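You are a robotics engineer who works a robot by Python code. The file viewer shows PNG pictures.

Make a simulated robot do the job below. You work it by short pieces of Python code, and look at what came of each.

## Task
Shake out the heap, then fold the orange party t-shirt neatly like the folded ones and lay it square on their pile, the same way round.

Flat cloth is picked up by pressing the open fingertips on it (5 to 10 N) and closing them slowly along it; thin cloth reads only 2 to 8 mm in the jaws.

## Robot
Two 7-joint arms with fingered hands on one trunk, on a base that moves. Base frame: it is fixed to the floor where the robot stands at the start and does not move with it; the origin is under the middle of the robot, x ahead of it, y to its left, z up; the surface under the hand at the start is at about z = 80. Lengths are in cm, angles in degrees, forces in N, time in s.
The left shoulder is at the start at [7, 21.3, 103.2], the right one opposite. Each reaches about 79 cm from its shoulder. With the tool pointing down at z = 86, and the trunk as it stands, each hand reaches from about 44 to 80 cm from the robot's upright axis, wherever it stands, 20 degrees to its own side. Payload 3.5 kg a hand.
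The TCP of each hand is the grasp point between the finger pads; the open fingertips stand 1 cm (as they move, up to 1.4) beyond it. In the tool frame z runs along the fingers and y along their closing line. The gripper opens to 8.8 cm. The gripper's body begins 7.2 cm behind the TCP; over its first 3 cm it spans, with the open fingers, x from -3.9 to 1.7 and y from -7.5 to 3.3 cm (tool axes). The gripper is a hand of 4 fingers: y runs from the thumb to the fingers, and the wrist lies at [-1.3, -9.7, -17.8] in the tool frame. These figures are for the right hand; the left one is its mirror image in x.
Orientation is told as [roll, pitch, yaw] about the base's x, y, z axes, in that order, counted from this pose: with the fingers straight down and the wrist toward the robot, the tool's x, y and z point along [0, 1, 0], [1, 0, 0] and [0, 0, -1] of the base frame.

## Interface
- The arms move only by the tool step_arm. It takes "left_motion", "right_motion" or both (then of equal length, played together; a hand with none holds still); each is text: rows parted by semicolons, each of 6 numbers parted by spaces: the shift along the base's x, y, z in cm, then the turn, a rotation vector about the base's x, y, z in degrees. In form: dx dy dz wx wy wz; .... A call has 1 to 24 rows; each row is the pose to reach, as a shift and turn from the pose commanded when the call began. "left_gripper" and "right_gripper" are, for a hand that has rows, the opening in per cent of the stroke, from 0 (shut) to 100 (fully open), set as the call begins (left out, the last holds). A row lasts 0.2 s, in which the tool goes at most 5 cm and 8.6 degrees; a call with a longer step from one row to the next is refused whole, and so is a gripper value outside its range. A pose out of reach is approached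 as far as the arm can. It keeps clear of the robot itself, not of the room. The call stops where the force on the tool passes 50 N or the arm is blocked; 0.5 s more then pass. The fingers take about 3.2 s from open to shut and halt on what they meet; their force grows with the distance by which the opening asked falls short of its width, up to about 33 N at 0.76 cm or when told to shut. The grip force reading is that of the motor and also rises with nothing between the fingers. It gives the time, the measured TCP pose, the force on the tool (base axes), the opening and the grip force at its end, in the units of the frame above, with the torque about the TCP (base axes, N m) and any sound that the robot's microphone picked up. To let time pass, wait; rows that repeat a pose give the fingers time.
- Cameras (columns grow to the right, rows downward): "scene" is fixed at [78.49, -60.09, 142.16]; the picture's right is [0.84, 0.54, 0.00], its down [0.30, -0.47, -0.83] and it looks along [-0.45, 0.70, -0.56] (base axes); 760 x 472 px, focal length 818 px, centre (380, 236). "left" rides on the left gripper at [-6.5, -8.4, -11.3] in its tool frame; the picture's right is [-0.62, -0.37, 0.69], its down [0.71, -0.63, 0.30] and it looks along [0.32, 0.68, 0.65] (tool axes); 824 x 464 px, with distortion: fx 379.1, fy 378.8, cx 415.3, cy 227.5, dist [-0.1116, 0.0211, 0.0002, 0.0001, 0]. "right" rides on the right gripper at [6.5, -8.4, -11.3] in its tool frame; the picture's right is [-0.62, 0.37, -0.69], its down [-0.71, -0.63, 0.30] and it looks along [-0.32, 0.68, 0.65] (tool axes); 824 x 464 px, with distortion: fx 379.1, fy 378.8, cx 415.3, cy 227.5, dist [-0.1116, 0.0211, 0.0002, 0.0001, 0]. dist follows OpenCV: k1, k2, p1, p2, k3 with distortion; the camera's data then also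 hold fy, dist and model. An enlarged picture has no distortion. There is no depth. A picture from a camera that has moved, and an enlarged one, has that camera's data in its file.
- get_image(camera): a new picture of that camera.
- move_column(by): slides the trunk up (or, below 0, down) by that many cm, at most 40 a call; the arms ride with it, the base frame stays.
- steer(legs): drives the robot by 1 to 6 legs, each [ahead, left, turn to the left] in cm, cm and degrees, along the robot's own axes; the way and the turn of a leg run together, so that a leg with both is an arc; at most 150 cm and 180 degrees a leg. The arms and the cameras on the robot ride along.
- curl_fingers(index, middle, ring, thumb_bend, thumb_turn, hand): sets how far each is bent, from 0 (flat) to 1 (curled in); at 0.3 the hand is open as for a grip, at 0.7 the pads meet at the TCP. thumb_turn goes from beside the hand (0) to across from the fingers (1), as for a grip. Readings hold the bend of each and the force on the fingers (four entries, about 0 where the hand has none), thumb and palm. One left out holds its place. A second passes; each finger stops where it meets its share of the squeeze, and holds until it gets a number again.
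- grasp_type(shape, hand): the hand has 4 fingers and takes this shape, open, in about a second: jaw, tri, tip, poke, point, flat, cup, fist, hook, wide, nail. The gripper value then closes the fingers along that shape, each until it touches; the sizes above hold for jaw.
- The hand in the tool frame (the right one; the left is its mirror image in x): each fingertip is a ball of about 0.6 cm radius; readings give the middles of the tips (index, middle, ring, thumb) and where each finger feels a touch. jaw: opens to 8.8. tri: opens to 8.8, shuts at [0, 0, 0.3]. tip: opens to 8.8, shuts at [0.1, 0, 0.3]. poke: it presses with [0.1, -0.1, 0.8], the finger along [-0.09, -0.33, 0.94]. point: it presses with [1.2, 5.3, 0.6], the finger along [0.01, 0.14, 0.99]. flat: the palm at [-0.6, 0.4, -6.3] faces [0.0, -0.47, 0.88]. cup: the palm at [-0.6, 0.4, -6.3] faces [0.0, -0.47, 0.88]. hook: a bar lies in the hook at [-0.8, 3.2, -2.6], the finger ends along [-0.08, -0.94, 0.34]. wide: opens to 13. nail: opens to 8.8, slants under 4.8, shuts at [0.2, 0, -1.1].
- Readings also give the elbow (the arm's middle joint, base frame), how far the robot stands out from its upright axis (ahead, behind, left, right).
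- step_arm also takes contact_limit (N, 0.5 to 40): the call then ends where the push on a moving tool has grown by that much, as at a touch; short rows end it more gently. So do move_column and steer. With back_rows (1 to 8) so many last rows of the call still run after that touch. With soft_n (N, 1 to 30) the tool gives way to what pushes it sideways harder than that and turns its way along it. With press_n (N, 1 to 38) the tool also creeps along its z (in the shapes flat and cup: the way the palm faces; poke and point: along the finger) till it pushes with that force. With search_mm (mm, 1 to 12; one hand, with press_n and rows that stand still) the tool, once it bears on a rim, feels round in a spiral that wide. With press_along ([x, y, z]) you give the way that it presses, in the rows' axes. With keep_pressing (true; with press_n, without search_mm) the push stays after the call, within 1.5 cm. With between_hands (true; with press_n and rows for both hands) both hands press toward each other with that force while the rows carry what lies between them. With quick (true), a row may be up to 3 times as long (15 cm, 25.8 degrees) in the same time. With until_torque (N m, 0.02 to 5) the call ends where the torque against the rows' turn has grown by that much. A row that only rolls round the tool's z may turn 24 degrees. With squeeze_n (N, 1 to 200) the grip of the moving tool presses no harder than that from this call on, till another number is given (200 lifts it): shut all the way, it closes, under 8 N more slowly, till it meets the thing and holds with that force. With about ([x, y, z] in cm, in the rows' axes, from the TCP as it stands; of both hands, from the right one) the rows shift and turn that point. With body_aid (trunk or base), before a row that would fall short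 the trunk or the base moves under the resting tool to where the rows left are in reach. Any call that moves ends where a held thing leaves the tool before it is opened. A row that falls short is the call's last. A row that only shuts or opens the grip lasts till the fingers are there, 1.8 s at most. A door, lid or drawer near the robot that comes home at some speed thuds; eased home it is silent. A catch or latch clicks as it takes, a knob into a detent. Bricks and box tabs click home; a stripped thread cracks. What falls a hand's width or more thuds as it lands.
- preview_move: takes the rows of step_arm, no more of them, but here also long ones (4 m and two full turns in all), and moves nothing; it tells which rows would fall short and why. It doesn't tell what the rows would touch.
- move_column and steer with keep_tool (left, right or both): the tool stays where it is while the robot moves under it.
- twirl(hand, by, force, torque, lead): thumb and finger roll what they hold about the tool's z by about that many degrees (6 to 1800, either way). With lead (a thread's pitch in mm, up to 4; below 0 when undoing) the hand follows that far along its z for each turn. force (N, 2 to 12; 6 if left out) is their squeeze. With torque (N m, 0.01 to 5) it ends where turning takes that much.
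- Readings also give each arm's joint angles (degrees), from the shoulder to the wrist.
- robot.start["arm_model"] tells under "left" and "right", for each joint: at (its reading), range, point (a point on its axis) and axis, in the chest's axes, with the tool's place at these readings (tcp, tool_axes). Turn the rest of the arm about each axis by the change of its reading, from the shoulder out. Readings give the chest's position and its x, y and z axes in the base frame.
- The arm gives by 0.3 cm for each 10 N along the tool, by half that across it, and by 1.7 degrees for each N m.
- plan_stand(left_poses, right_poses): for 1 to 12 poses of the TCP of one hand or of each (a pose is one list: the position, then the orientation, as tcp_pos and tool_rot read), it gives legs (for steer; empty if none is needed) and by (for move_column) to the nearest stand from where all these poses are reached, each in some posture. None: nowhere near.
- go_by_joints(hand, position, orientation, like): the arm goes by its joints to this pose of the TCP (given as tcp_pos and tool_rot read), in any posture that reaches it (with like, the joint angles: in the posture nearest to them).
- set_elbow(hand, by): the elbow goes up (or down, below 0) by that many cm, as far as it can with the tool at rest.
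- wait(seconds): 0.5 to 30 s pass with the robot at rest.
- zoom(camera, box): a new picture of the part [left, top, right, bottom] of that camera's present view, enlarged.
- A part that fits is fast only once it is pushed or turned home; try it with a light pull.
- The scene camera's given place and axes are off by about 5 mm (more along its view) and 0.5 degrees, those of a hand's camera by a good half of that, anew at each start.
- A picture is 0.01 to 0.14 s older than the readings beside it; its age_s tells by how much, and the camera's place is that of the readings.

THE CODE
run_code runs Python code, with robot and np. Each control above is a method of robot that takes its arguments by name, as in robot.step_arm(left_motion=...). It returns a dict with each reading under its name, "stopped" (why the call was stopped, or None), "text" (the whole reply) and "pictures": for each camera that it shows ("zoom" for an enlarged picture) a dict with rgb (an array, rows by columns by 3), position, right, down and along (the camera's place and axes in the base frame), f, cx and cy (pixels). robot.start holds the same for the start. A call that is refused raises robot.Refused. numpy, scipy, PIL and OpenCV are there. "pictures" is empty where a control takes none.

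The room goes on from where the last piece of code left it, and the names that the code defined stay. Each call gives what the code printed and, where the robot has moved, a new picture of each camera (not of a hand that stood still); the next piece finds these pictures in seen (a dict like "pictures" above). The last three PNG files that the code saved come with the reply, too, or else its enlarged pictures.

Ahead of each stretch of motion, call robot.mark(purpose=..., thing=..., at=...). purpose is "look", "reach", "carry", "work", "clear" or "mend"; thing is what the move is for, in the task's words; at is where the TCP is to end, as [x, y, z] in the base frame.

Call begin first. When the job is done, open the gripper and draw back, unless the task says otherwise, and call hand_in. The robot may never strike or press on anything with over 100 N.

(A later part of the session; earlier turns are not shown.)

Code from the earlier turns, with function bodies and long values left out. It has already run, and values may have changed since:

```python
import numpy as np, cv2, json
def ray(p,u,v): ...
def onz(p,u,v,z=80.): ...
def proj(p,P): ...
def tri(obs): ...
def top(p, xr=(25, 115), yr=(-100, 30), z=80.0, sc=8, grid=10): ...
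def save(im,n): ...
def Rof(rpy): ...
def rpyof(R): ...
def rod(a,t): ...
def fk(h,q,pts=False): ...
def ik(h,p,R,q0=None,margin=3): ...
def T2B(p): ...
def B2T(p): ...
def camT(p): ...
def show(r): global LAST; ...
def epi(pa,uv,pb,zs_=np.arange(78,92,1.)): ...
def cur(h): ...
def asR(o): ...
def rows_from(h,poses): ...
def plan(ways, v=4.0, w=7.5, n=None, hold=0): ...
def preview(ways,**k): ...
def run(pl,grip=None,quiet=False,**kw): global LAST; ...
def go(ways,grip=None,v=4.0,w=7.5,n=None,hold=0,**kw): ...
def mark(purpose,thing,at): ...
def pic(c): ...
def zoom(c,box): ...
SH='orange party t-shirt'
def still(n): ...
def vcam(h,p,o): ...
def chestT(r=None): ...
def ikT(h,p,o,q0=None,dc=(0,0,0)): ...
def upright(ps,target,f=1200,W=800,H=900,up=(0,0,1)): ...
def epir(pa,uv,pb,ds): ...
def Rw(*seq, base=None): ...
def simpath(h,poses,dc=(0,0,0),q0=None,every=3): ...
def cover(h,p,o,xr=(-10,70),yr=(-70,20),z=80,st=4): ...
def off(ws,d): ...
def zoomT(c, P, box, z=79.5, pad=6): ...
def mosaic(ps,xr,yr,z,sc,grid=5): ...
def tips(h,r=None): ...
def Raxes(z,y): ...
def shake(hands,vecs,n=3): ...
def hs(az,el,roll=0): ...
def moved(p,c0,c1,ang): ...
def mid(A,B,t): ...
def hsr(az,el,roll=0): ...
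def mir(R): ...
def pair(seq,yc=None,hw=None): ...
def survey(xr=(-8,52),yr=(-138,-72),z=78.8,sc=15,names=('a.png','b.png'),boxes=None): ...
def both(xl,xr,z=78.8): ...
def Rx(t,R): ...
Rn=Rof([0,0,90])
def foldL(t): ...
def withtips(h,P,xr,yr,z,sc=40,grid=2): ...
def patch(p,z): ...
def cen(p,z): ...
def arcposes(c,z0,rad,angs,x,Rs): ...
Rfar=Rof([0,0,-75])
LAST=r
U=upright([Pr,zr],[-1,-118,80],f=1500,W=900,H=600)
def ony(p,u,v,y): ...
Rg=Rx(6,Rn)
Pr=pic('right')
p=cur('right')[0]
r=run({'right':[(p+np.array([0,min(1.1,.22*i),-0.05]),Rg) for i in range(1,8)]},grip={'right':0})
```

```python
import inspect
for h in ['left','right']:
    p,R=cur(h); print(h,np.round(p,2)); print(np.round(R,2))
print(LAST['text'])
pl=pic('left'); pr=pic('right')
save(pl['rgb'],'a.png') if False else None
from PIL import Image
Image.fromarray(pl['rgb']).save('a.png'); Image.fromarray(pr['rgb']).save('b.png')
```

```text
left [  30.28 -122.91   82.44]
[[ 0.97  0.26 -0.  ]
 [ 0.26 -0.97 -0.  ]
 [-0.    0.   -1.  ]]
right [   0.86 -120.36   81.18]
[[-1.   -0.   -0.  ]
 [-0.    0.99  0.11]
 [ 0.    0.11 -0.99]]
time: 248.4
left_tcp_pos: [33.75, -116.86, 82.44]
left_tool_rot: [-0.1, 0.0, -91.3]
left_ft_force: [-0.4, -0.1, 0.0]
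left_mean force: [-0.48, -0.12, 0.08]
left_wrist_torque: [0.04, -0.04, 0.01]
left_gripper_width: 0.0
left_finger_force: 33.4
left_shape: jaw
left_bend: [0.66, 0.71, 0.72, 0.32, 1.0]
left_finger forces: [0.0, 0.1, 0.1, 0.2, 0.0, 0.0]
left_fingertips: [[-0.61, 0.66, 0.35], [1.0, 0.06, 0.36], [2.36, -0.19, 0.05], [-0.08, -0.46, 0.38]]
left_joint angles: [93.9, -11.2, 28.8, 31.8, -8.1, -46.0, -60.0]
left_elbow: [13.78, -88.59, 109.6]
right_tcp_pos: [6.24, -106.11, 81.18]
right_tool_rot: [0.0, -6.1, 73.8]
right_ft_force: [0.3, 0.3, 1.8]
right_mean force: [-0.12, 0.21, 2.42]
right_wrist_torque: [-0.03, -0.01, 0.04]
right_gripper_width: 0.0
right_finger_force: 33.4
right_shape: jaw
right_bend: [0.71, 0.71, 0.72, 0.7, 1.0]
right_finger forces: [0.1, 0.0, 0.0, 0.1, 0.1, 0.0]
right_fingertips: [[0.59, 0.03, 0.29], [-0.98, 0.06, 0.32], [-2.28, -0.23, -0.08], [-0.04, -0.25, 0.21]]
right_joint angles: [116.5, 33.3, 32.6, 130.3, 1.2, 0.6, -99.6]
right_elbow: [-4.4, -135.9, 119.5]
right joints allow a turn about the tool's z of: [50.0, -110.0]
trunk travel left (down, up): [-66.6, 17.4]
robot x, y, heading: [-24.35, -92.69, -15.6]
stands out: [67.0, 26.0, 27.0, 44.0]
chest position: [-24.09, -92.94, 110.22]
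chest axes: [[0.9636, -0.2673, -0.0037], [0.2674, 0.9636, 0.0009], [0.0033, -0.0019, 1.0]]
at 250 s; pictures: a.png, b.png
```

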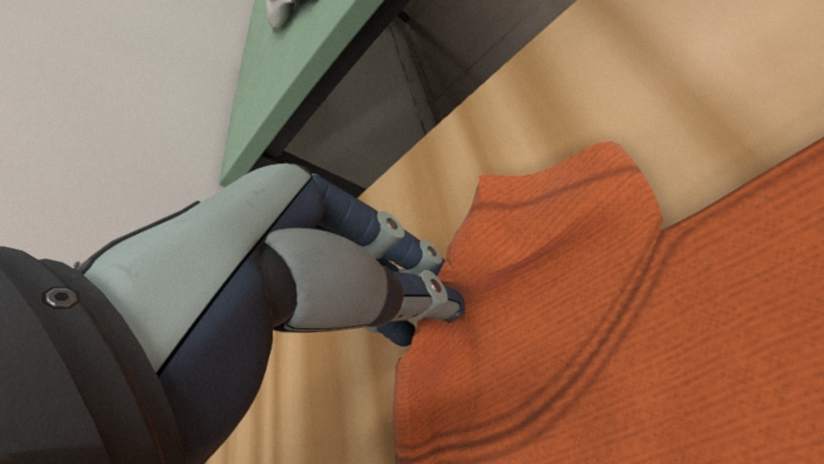

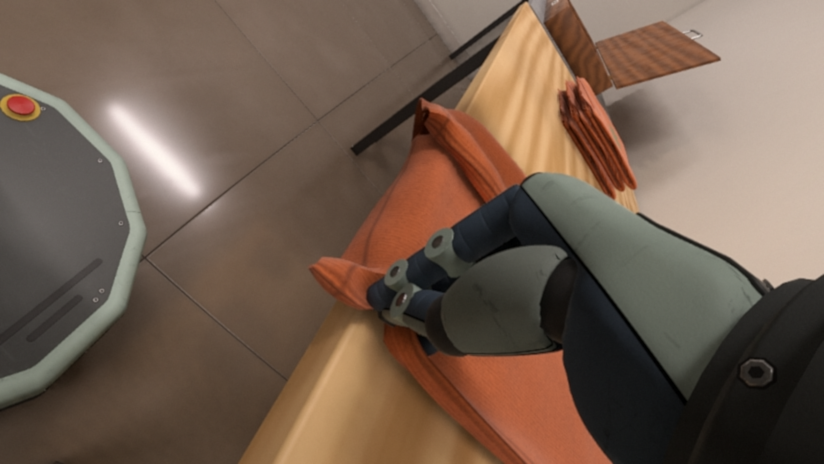

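```python
ways={'left':[((30,-120,86.5),Rfar),((29.6,-114,88),Rx(-10,Rfar)),((29.2,-108.5,86.3),Rx(-22,Rfar)),((29,-105.7,83.2),Rx(-30,Rfar))],
      'right':[((1,-119,83.3),Rx(0,Rn)),((0.8,-116.3,84.2),Rx(-12,Rn)),((0.6,-113.7,83.5),Rx(-24,Rn)),((0.5,-112.5,82.2),Rx(-32,Rn))]}
print(preview(ways))
print(plan(ways))
```

```text
8 rows: every row is in reach
left fingertips at the last pose, as now bent (base frame): [[36.7, -100.7, 83.2], [38.3, -100.3, 82.8], [39.6, -100.0, 82.8], [37.2, -99.8, 82.7]]
right fingertips at the last pose, as now bent (base frame): [[7.5, -98.5, 81.9], [9.1, -98.9, 81.6], [10.3, -99.3, 82.3], [8.3, -98.6, 82.1]]
None
{'left': [(array([  30.19774021, -122.15283482,   84.0558133 ]), array([[ 9.65615039e-01,  2.59973584e-01, -1.15426780e-03],
       [ 2.59973398e-01, -9.65615729e-01, -3.11104926e-04],
       [-1.19545820e-03,  3.28673883e-07, -9.99999285e-01]])), (array([  30.01627812, -120.19355889,   86.38863336]), array([[ 9.65901044e-01,  2.58911499e-01, -9.24325513e-05],
       [ 2.58911498e-01, -9.65901049e-01, -2.48584452e-05],
       [-9.57168355e-05,  7.89478583e-08, -9.99999995e-01]])), (array([  29.82272912, -117.46952649,   87.46166525]), array([[ 9.65925826e-01,  2.58819045e-01,  5.20417043e-18],
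       [ 2.58021894e-01, -9.62950820e-01, -7.84246198e-02],
       [-2.02977852e-02,  7.57523657e-02, -9.96920046e-01]])), (array([  29.62306677, -114.33628317,   87.99310873]), array([[ 9.65925826e-01,  2.58819045e-01,  1.38777878e-17],
       [ 2.55325309e-01, -9.52887025e-01, -1.63753794e-01],
       [-4.23826006e-02,  1.58174019e-01, -9.86501239e-01]])), (array([  29.41946822, -111.48993219,   87.58918783]), array([[ 9.65925826e-01,  2.58819045e-01,  6.93889390e-18],
       [ 2.49738559e-01, -9.32036991e-01, -2.62559896e-01],
       [-6.79555015e-02,  2.53613384e-01, -9.64915696e-01]])), (array([  29.22510568, -108.84720926,   86.48484462]), array([[ 0.96592583,  0.25881905,  0.        ],
       [ 0.24141047, -0.90095615, -0.36055373],
       [-0.09331817,  0.34826816, -0.93273845]])), (array([  29.06768102, -106.6534044 ,   84.58001726]), array([[ 9.65925826e-01,  2.58819045e-01,  2.77555756e-17],
       [ 2.30517460e-01, -8.60302871e-01, -4.54687443e-01],
       [-1.17681770e-01,  4.39194344e-01, -8.90651070e-01]])), (array([  29. , -105.7,   83.2]), array([[ 9.65925826e-01,  2.58819045e-01,  4.16333634e-17],
       [ 2.24143868e-01, -8.36516304e-01, -5.00000000e-01],
       [-1.29409523e-01,  4.82962913e-01, -8.66025404e-01]]))], 'right': [(array([   0.93222922, -120.00208438,   82.01056112]), array([[-9.99997140e-01, -2.38190078e-03, -2.14216989e-04],
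       [-2.39117789e-03,  9.97339454e-01,  7.28580564e-02],
       [ 4.01063937e-05,  7.28583603e-02, -9.97342297e-01]])), (array([   0.9995455 , -119.08942466,   83.23651451]), array([[-9.99999982e-01, -1.91222018e-04, -1.07487798e-05],
       [-1.91281518e-04,  9.99982936e-01,  5.83868811e-03],
       [ 9.63211063e-06,  5.83869006e-03, -9.99982955e-01]])), (array([   0.93727225, -117.8613279 ,   83.87031666]), array([[-1.00000000e+00,  2.22044605e-16,  0.00000000e+00],
       [ 2.21060030e-16,  9.95565869e-01, -9.40669985e-02],
       [-2.08870695e-17, -9.40669985e-02, -9.95565869e-01]])), (array([   0.8121266 , -116.45455379,   84.19571223]), array([[-1.00000000e+00,  2.22044605e-16,  3.08148791e-33],
       [ 2.17732737e-16,  9.80581071e-01, -1.96114159e-01],
       [-4.35460909e-17, -1.96114159e-01, -9.80581071e-01]])), (array([   0.70973411, -115.10842246,   84.03144889]), array([[-1.00000000e+00,  2.22044605e-16,  0.00000000e+00],
       [ 2.12089166e-16,  9.55164688e-01, -2.96075024e-01],
       [-6.57418616e-17, -2.96075024e-01, -9.55164688e-01]])), (array([   0.61255284, -113.85638207,   83.57646489]), array([[-1.00000000e+00,  2.22044605e-16,  6.16297582e-33],
       [ 2.04189355e-16,  9.19587103e-01, -3.92886193e-01],
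       [-8.72382595e-17, -3.92886193e-01, -9.19587103e-01]])), (array([   0.53384051, -112.89457299,   82.78001599]), array([[-1.00000000e+00,  2.22044605e-16, -6.16297582e-33],
       [ 1.94120308e-16,  8.74240147e-01, -4.85493734e-01],
       [-1.07801264e-16, -4.85493734e-01, -8.74240147e-01]])), (array([   0.5, -112.5,   82.2]), array([[-1.00000000e+00,  2.22044605e-16,  0.00000000e+00],
       [ 1.88304504e-16,  8.48048096e-01, -5.29919264e-01],
       [-1.17665714e-16, -5.29919264e-01, -8.48048096e-01]]))]}
at 250 s; pictures: scene
```

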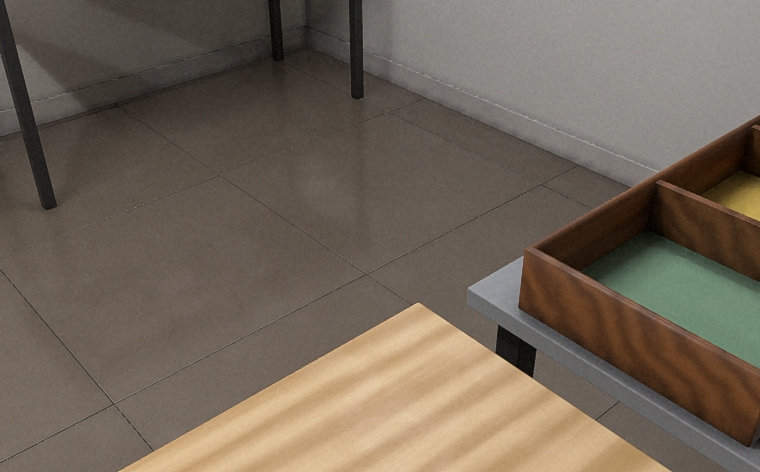

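```python
mark('work',SH,(29.6,-114,88))
w1={h:ways[h][:2] for h in ways}
r=go(w1,v=3.0)
```

```text
t 252.4 stopped None
left T [  29.56 -114.02   87.96] rot [ -2.6  -9.6 -74.7] F [-0.3, -0.2, 0.6] w 0.0 gf 32.8 ff [0.0, 0.0, 0.0, 0.0, 0.0, 0.1] q [106.0, 8.6, 30.1, 56.2, -19.6, -41.2, -62.4] elb [  3. -91. 116.]
right T [   0.78 -116.21   84.15] rot [ 0.  12.1 89.6] F [0.4, 0.2, 0.2] w 0.0 gf 32.7 ff [0.1, 0.0, 0.1, 0.0, 0.0, 0.0] q [127.4, 10.6, 44.0, 126.9, 16.3, -2.3, -70.6] elb [  -0. -140.  126.]
base T [ -32.28 -116.13] 0.8 chest z 110.22
["left joints allow a turn about the tool's z of: [20.0, -120.0]", "right joints allow a turn about the tool's z of: [50.0, -90.0]"]
at 253 s; pictures: scene, right, left
```

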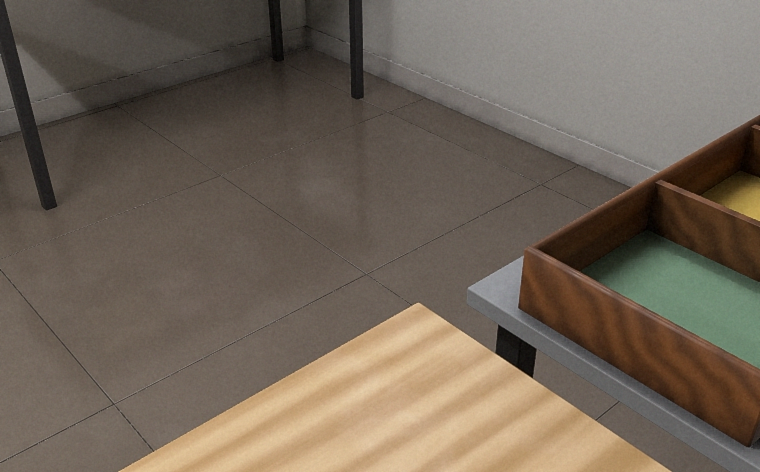

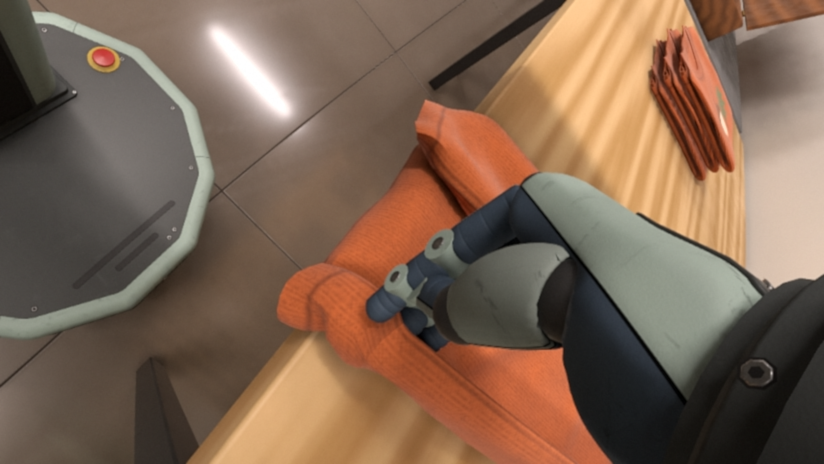

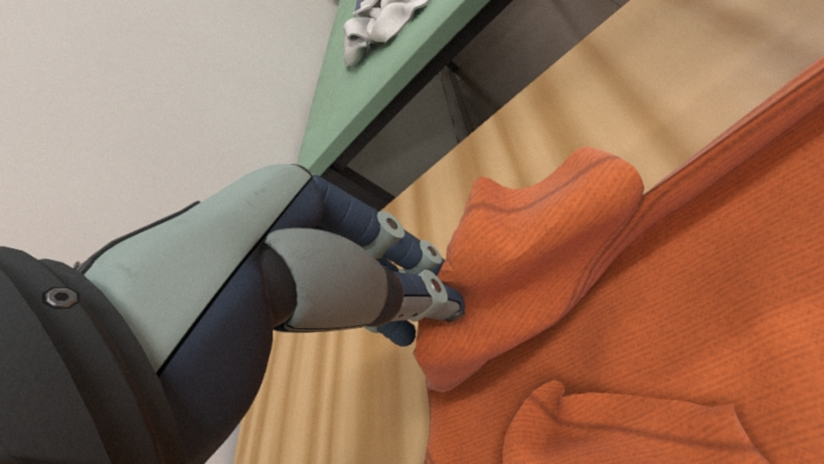

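```python
survey(xr=(-8,48),yr=(-134,-90),z=80.4,sc=18)
```

```text
at 259 s; pictures: a.png, b.png
```

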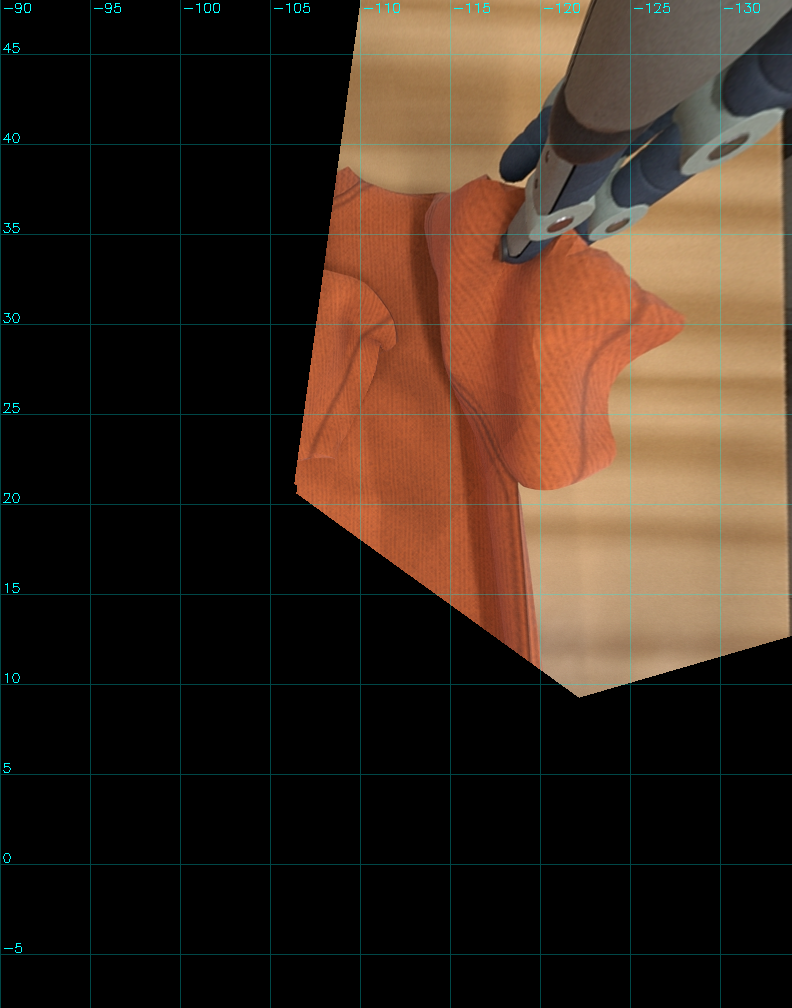

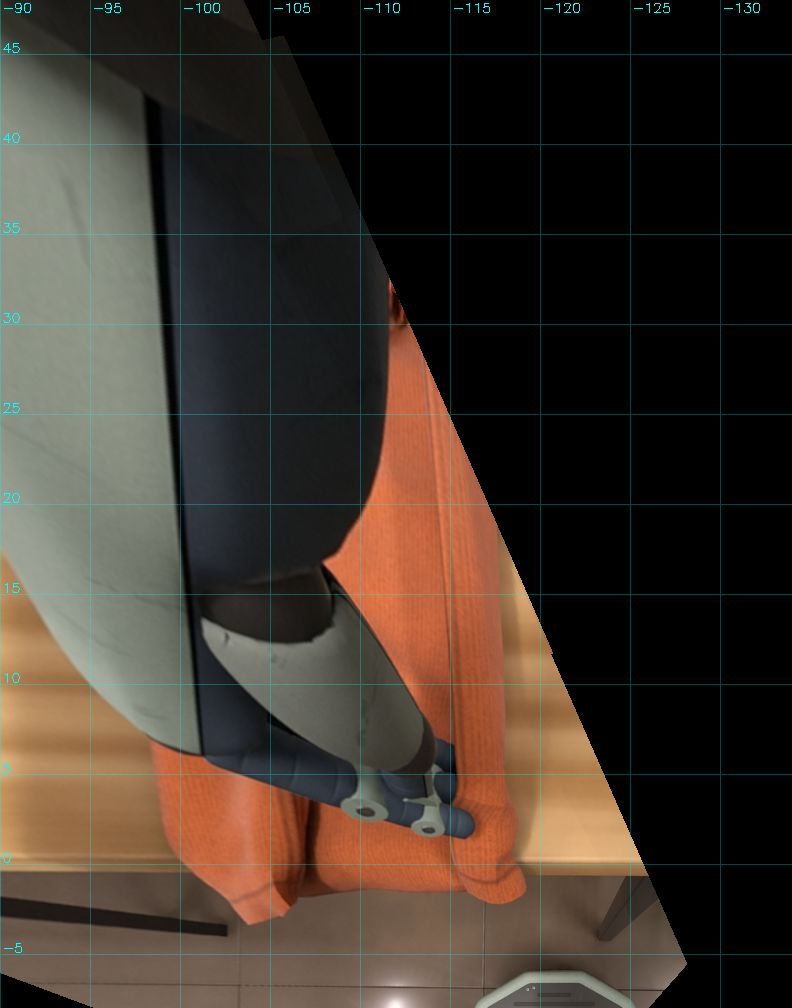

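```python
z=robot.zoom(camera='right',box=[250,200,550,420])
Image.fromarray(z['pictures']['zoom']['rgb']).save('a.png')
print(LAST['right_fingertips'],LAST['right_bend'])
print(np.round(tips('right'),2))
```

```text
[[0.39, -0.49, -0.03], [-0.92, -0.68, 0.1], [-2.28, -0.23, -0.08], [-0.12, 1.51, -0.43]] [0.73, 0.74, 0.72, 0.73, 1.0]
[[   0.39 -116.68   84.28]
 [   1.7  -116.9    84.19]
 [   3.06 -116.43   84.28]
 [   0.91 -114.64   84.25]]
at 261 s; pictures: a.png
```

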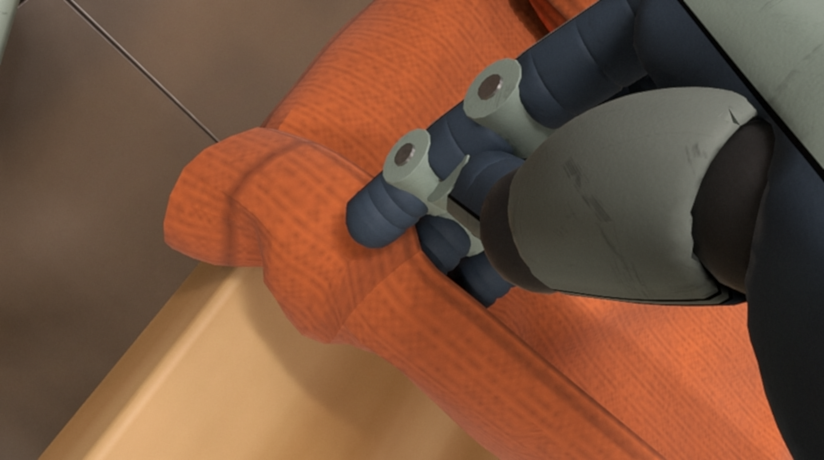

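```python
mark('work',SH,(29.1,-107.2,85))
w2={'left':[((29.3,-110,87),Rx(-20,Rfar)),((29.1,-107.2,85),Rx(-27,Rfar))],
    'right':[((0.6,-113.7,83.8),Rx(-24,Rn)),((0.5,-112,82.9),Rx(-32,Rn))]}
r=go(w2,v=2.5)
survey(xr=(-8,48),yr=(-134,-90),z=80.4,sc=18)
```

```text
t 262.5 stopped None
left T [  29.2  -107.1    85.04] rot [ -7.6 -26.3 -73.1] F [-0.4, -0.3, 0.1] w 0.0 gf 32.5 ff [0.0, 0.1, 0.0, 0.0, 0.0, 0.0] q [90.4, 22.9, 41.0, 48.5, -34.2, -49.5, -66.0] elb [  2. -85. 108.]
right T [   0.46 -111.9    82.89] rot [-0.1 32.3 90.2] F [0.7, 0.8, 0.4] w 0.0 gf 33.1 ff [0.0, 0.1, 0.0, 0.1, 0.0, 0.0] q [128.7, -14.0, 50.5, 110.1, 28.7, -18.1, -56.7] elb [  -2. -128.  126.]
base T [ -32.28 -116.13] 0.8 chest z 110.23
["left joints allow a turn about the tool's z of: [20.0, -150.0]", "right joints allow a turn about the tool's z of: [20.0, -40.0]"]
at 267 s; pictures: scene, right, left, a.png, b.png
```

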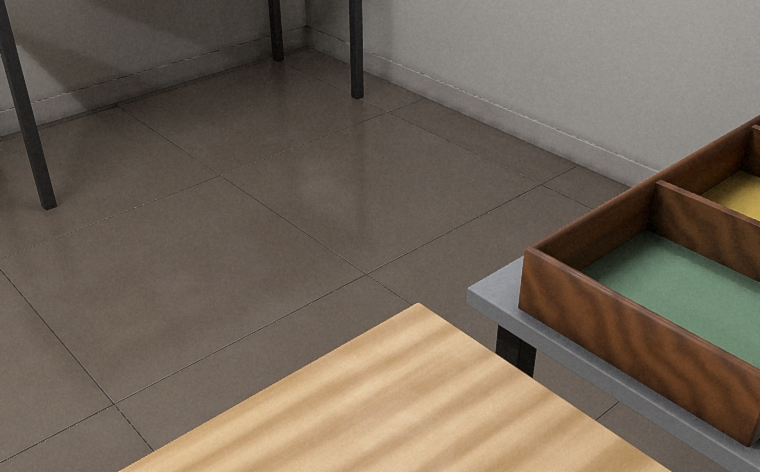

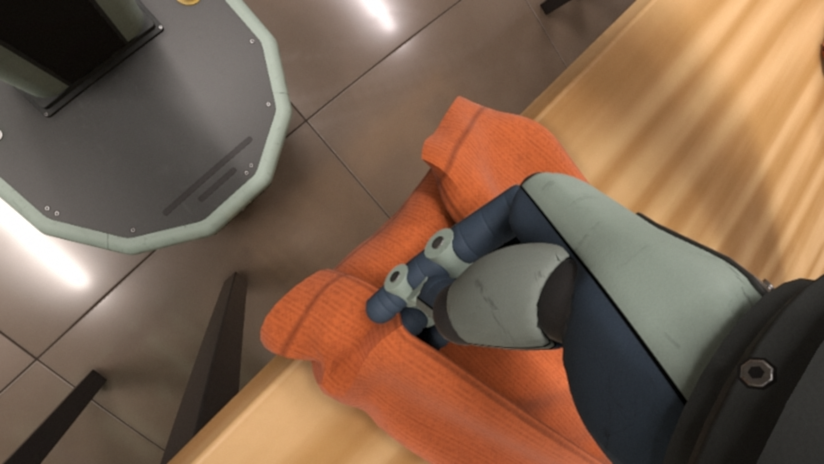

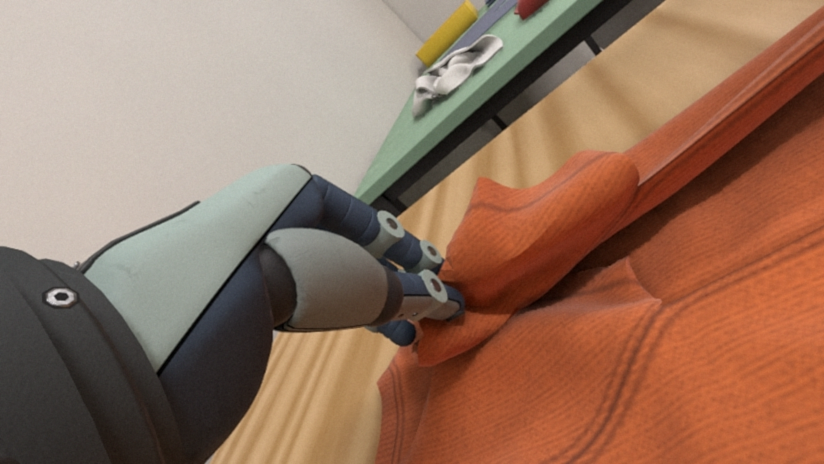

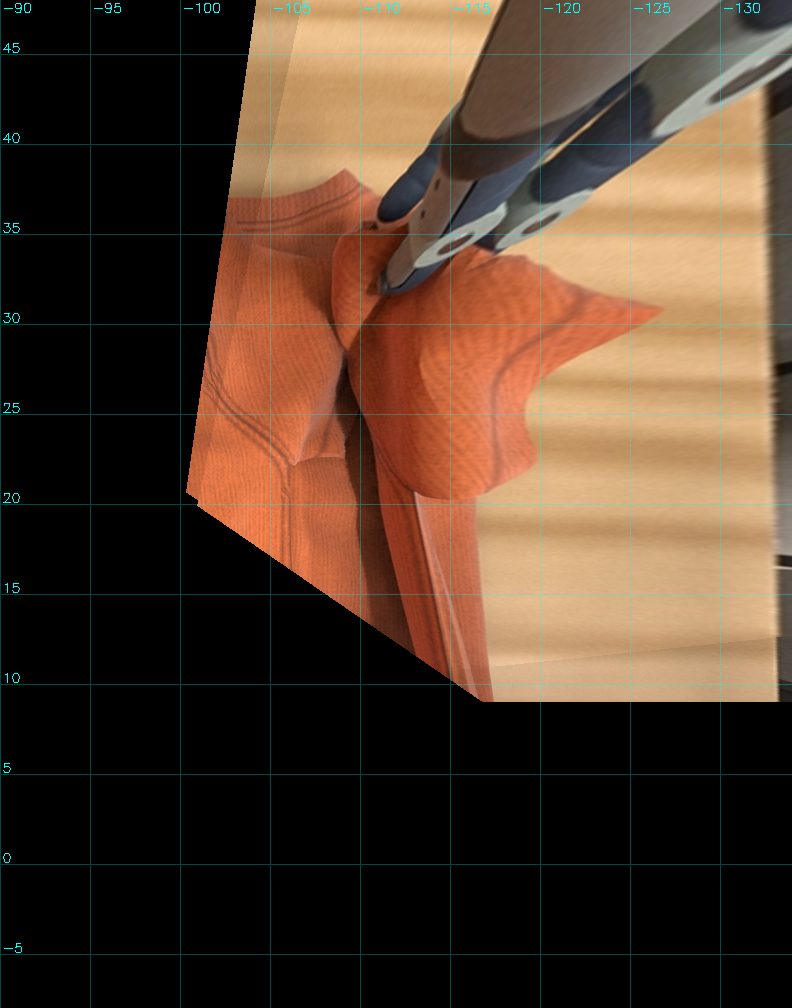

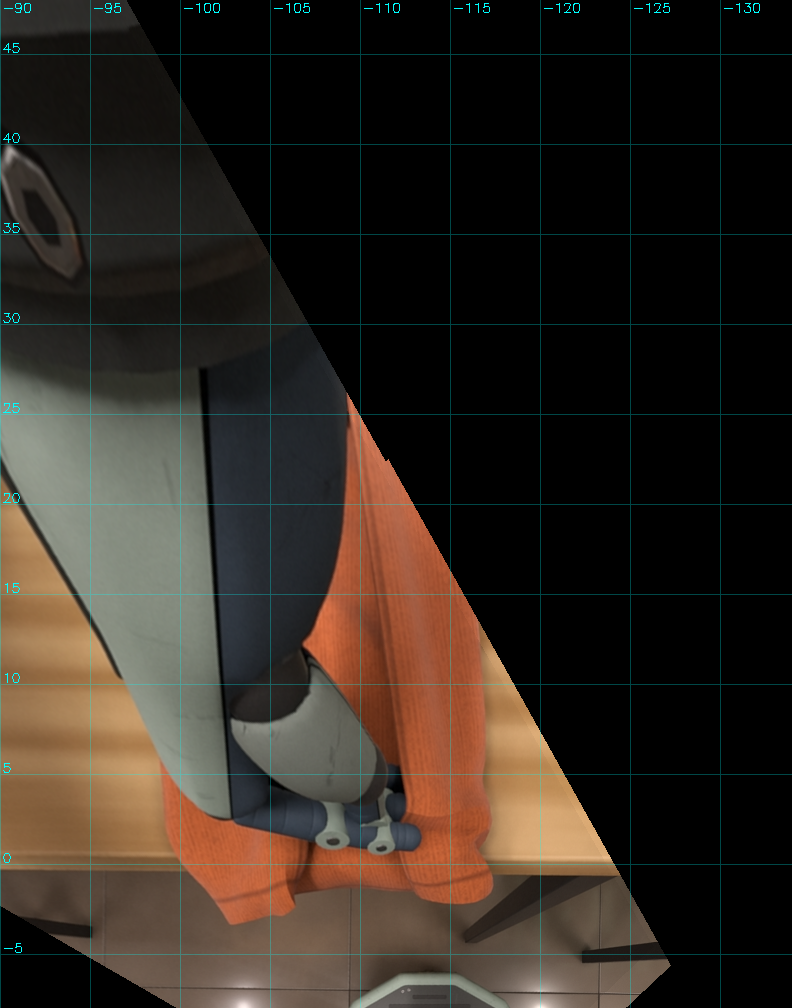

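```python
mark('work',SH,(29,-105.9,83.6))
w3={'left':[((29.0,-105.9,83.7),Rx(-29,Rfar))],
    'right':[((0.4,-110.0,82.4),Rx(-35,Rn))]}
preview(w3)
r=go(w3,v=1.2)
survey(xr=(-8,48),yr=(-134,-90),z=80.8,sc=18)
```

```text
2 rows: every row is in reach
left fingertips at the last pose, as now bent (base frame): [[36.6, -101.0, 83.6], [38.1, -100.6, 83.3], [39.5, -100.3, 83.4], [37.1, -100.1, 83.2]]
right fingertips at the last pose, as now bent (base frame): [[8.1, -96.5, 82.7], [9.4, -97.1, 82.8], [10.9, -97.1, 82.5], [9.4, -94.9, 82.0]]
t 269.6 stopped None
left T [  28.96 -105.97   83.64] rot [ -7.9 -27.5 -72.9] F [0.0, 0.0, 0.9] w 0.0 gf 32.9 ff [0.0, 0.0, 0.0, 0.0, 0.0, 0.0] q [87.0, 24.0, 43.0, 45.9, -35.6, -51.5, -66.8] elb [  2. -84. 107.]
right T [   0.46 -110.23   82.36] rot [ 0.2 35.  90.2] F [0.5, 0.3, 0.3] w 0.0 gf 32.7 ff [0.0, 0.0, 0.0, 0.1, 0.0, 0.0] q [125.0, -17.2, 53.7, 104.2, 35.4, -21.2, -57.6] elb [  -2. -126.  125.]
base T [ -32.28 -116.13] 0.8 chest z 110.15
["left joints allow a turn about the tool's z of: [20.0, -150.0]", "right joints allow a turn about the tool's z of: [10.0, -30.0]"]
at 274 s; pictures: scene, right, left, a.png, b.png
```

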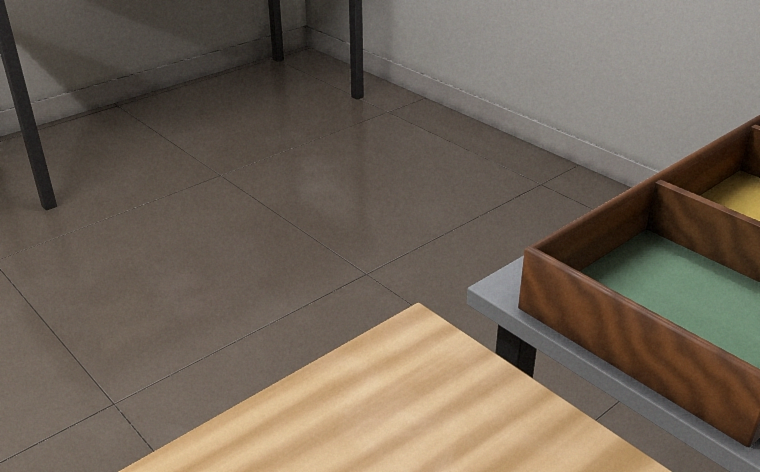

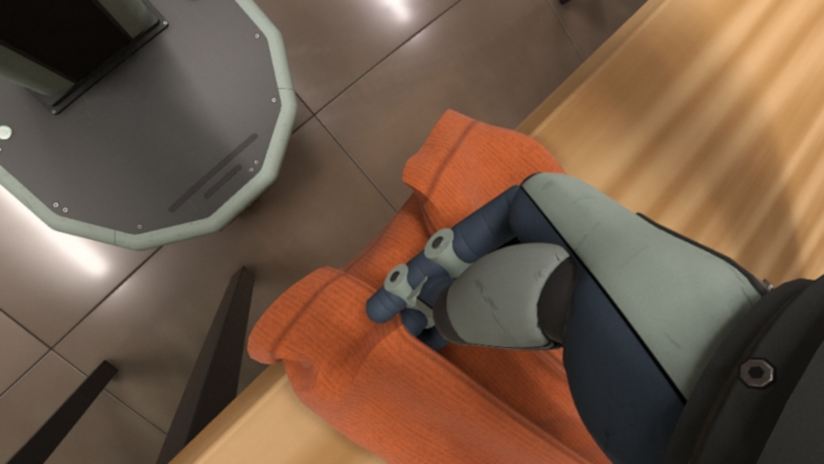

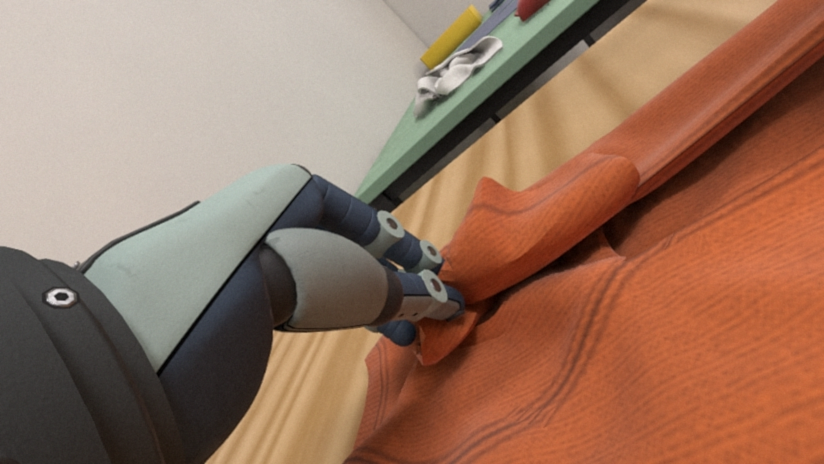

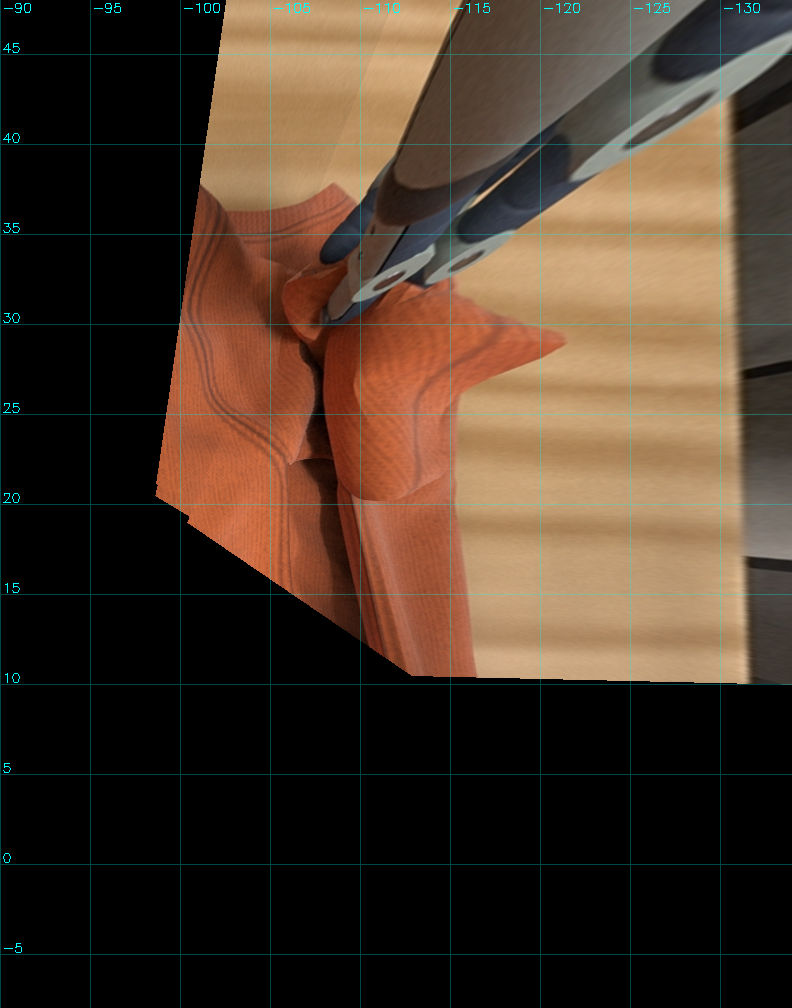

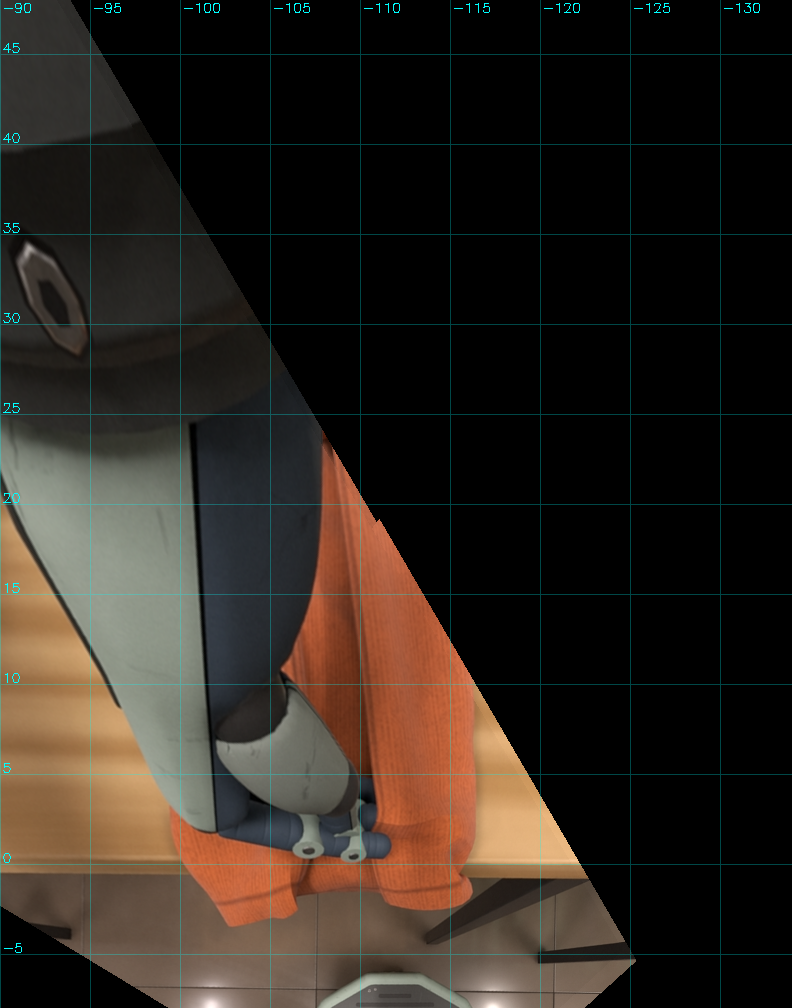

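```python
mark('clear',SH,(16,-93,103))
pl_,Rl=cur('left'); pr_,Rr=cur('right')
r=go({'left':[(pl_+np.array([0,0,0.3]),None)],'right':[(pr_+np.array([0,0.2,0.4]),None)]},grip={'left':36,'right':36},n=3,hold=3)
w={'left':[((28.8,-104.8,87),Rx(-22,Rfar)),((24,-99,96),Rof([0,0,-62])),((16,-93,103),Rof([0,0,-45]))],
   'right':[((0.2,-109.3,85.8),Rx(-28,Rn)),((4,-115,95),Rof([0,0,72])),((13,-124,103),Rof([0,0,45]))]}
preview(w)
```

```text
t 276.3 stopped None
left T [  28.88 -106.01   83.93] rot [ -7.9 -27.5 -72.9] F [0.2, -0.2, 0.3] w 3.15 gf 0.2 ff [0.0, 0.0, 0.0, 0.1, 0.0, 0.0] q [87.8, 24.2, 42.6, 46.8, -35.7, -51.1, -66.7] elb [  2. -84. 107.]
right T [   0.5  -110.08   82.83] rot [ 0.2 35.  90.2] F [0.3, 0.4, 0.4] w 3.22 gf 0.0 ff [0.0, 0.0, 0.1, 0.1, 0.1, 0.0] q [125.6, -17.1, 54.1, 104.0, 35.5, -21.9, -57.6] elb [  -2. -126.  125.]
base T [ -32.28 -116.13] 0.8 chest z 110.14
["left joints allow a turn about the tool's z of: [20.0, -150.0]", "right joints allow a turn about the tool's z of: [10.0, -30.0]"]
12 rows: every row is in reach
left fingertips at the last pose, as now bent (base frame): [[29.1, -86.3, 102.7], [30.4, -85.6, 102.8], [31.6, -85.0, 103.1], [27.4, -82.1, 102.9]]
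right fingertips at the last pose, as now bent (base frame): [[18.5, -111.4, 102.7], [19.2, -112.7, 102.7], [19.9, -113.9, 103.0], [14.9, -114.0, 102.8]]
at 276 s; pictures: scene, right, left
```

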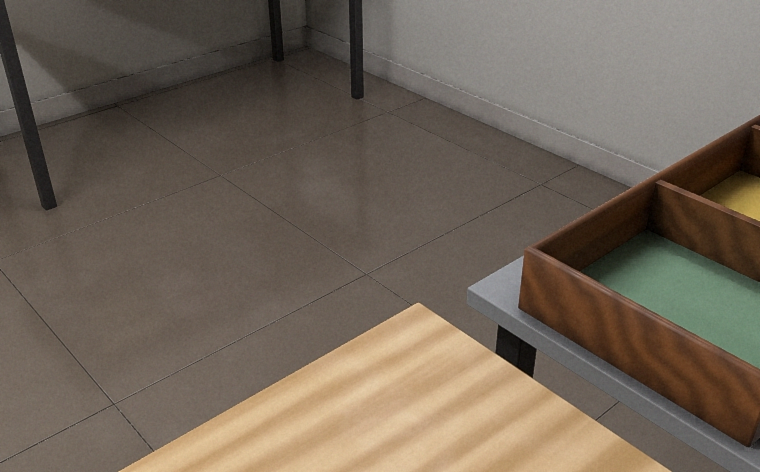

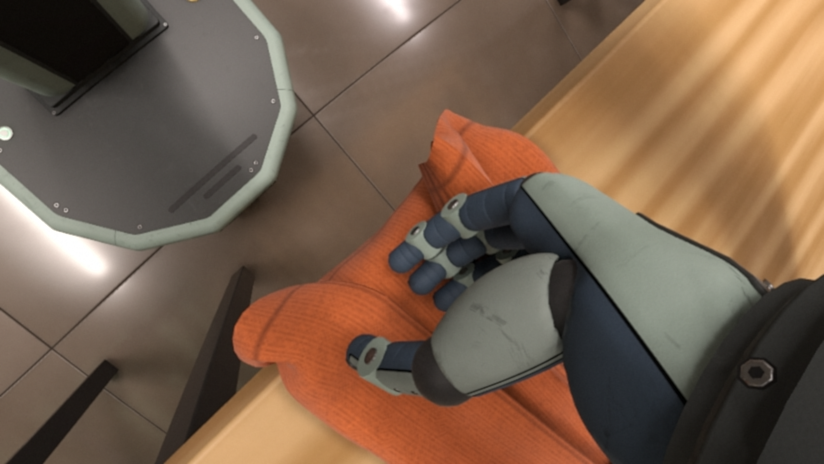

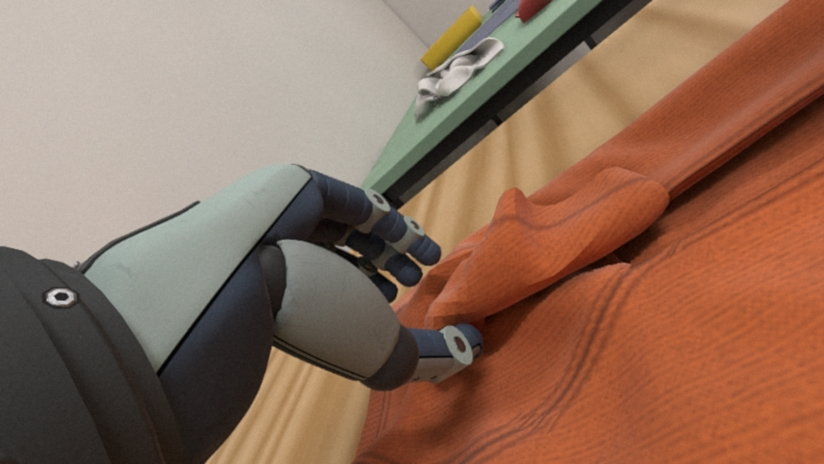

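```python
w={'left':[((28.7,-103.8,86.3),Rx(-24,Rfar)),((24,-99,96),Rof([0,0,-62])),((16,-93,103),Rof([0,0,-45]))],
   'right':[((0.2,-109.6,86),Rx(-28,Rn)),((4,-115,95),Rof([0,0,72])),((13,-124,103),Rof([0,0,45]))]}
r=go(w,v=4)
survey(xr=(-8,48),yr=(-130,-86),z=81,sc=18)
```

```text
t 279.9 stopped None
left T [ 15.96 -93.   103.03] rot [ -0.3  -0.2 -45.5] F [0.2, -0.2, 0.1] w 3.15 gf 0.1 ff [0.0, 0.0, 0.1, 0.0, 0.0, 0.0] q [164.2, 28.1, 1.6, 110.5, -4.2, -31.1, -55.3] elb [-16. -81. 135.]
right T [  13.03 -124.03  102.97] rot [-0.1 -0.2 44.8] F [-0.1, 0.3, 0.0] w 3.25 gf 0.1 ff [0.0, 0.0, 0.0, 0.1, 0.0, 0.1] q [147.7, 36.5, 51.0, 120.4, 36.0, -13.6, -43.9] elb [ -10. -153.  131.]
base T [ -32.28 -116.13] 0.8 chest z 110.22
["left joints allow a turn about the tool's z of: [180.0, -140.0]", "right joints allow a turn about the tool's z of: [120.0, -170.0]"]
at 280 s; pictures: scene, right, left, a.png, b.png
```

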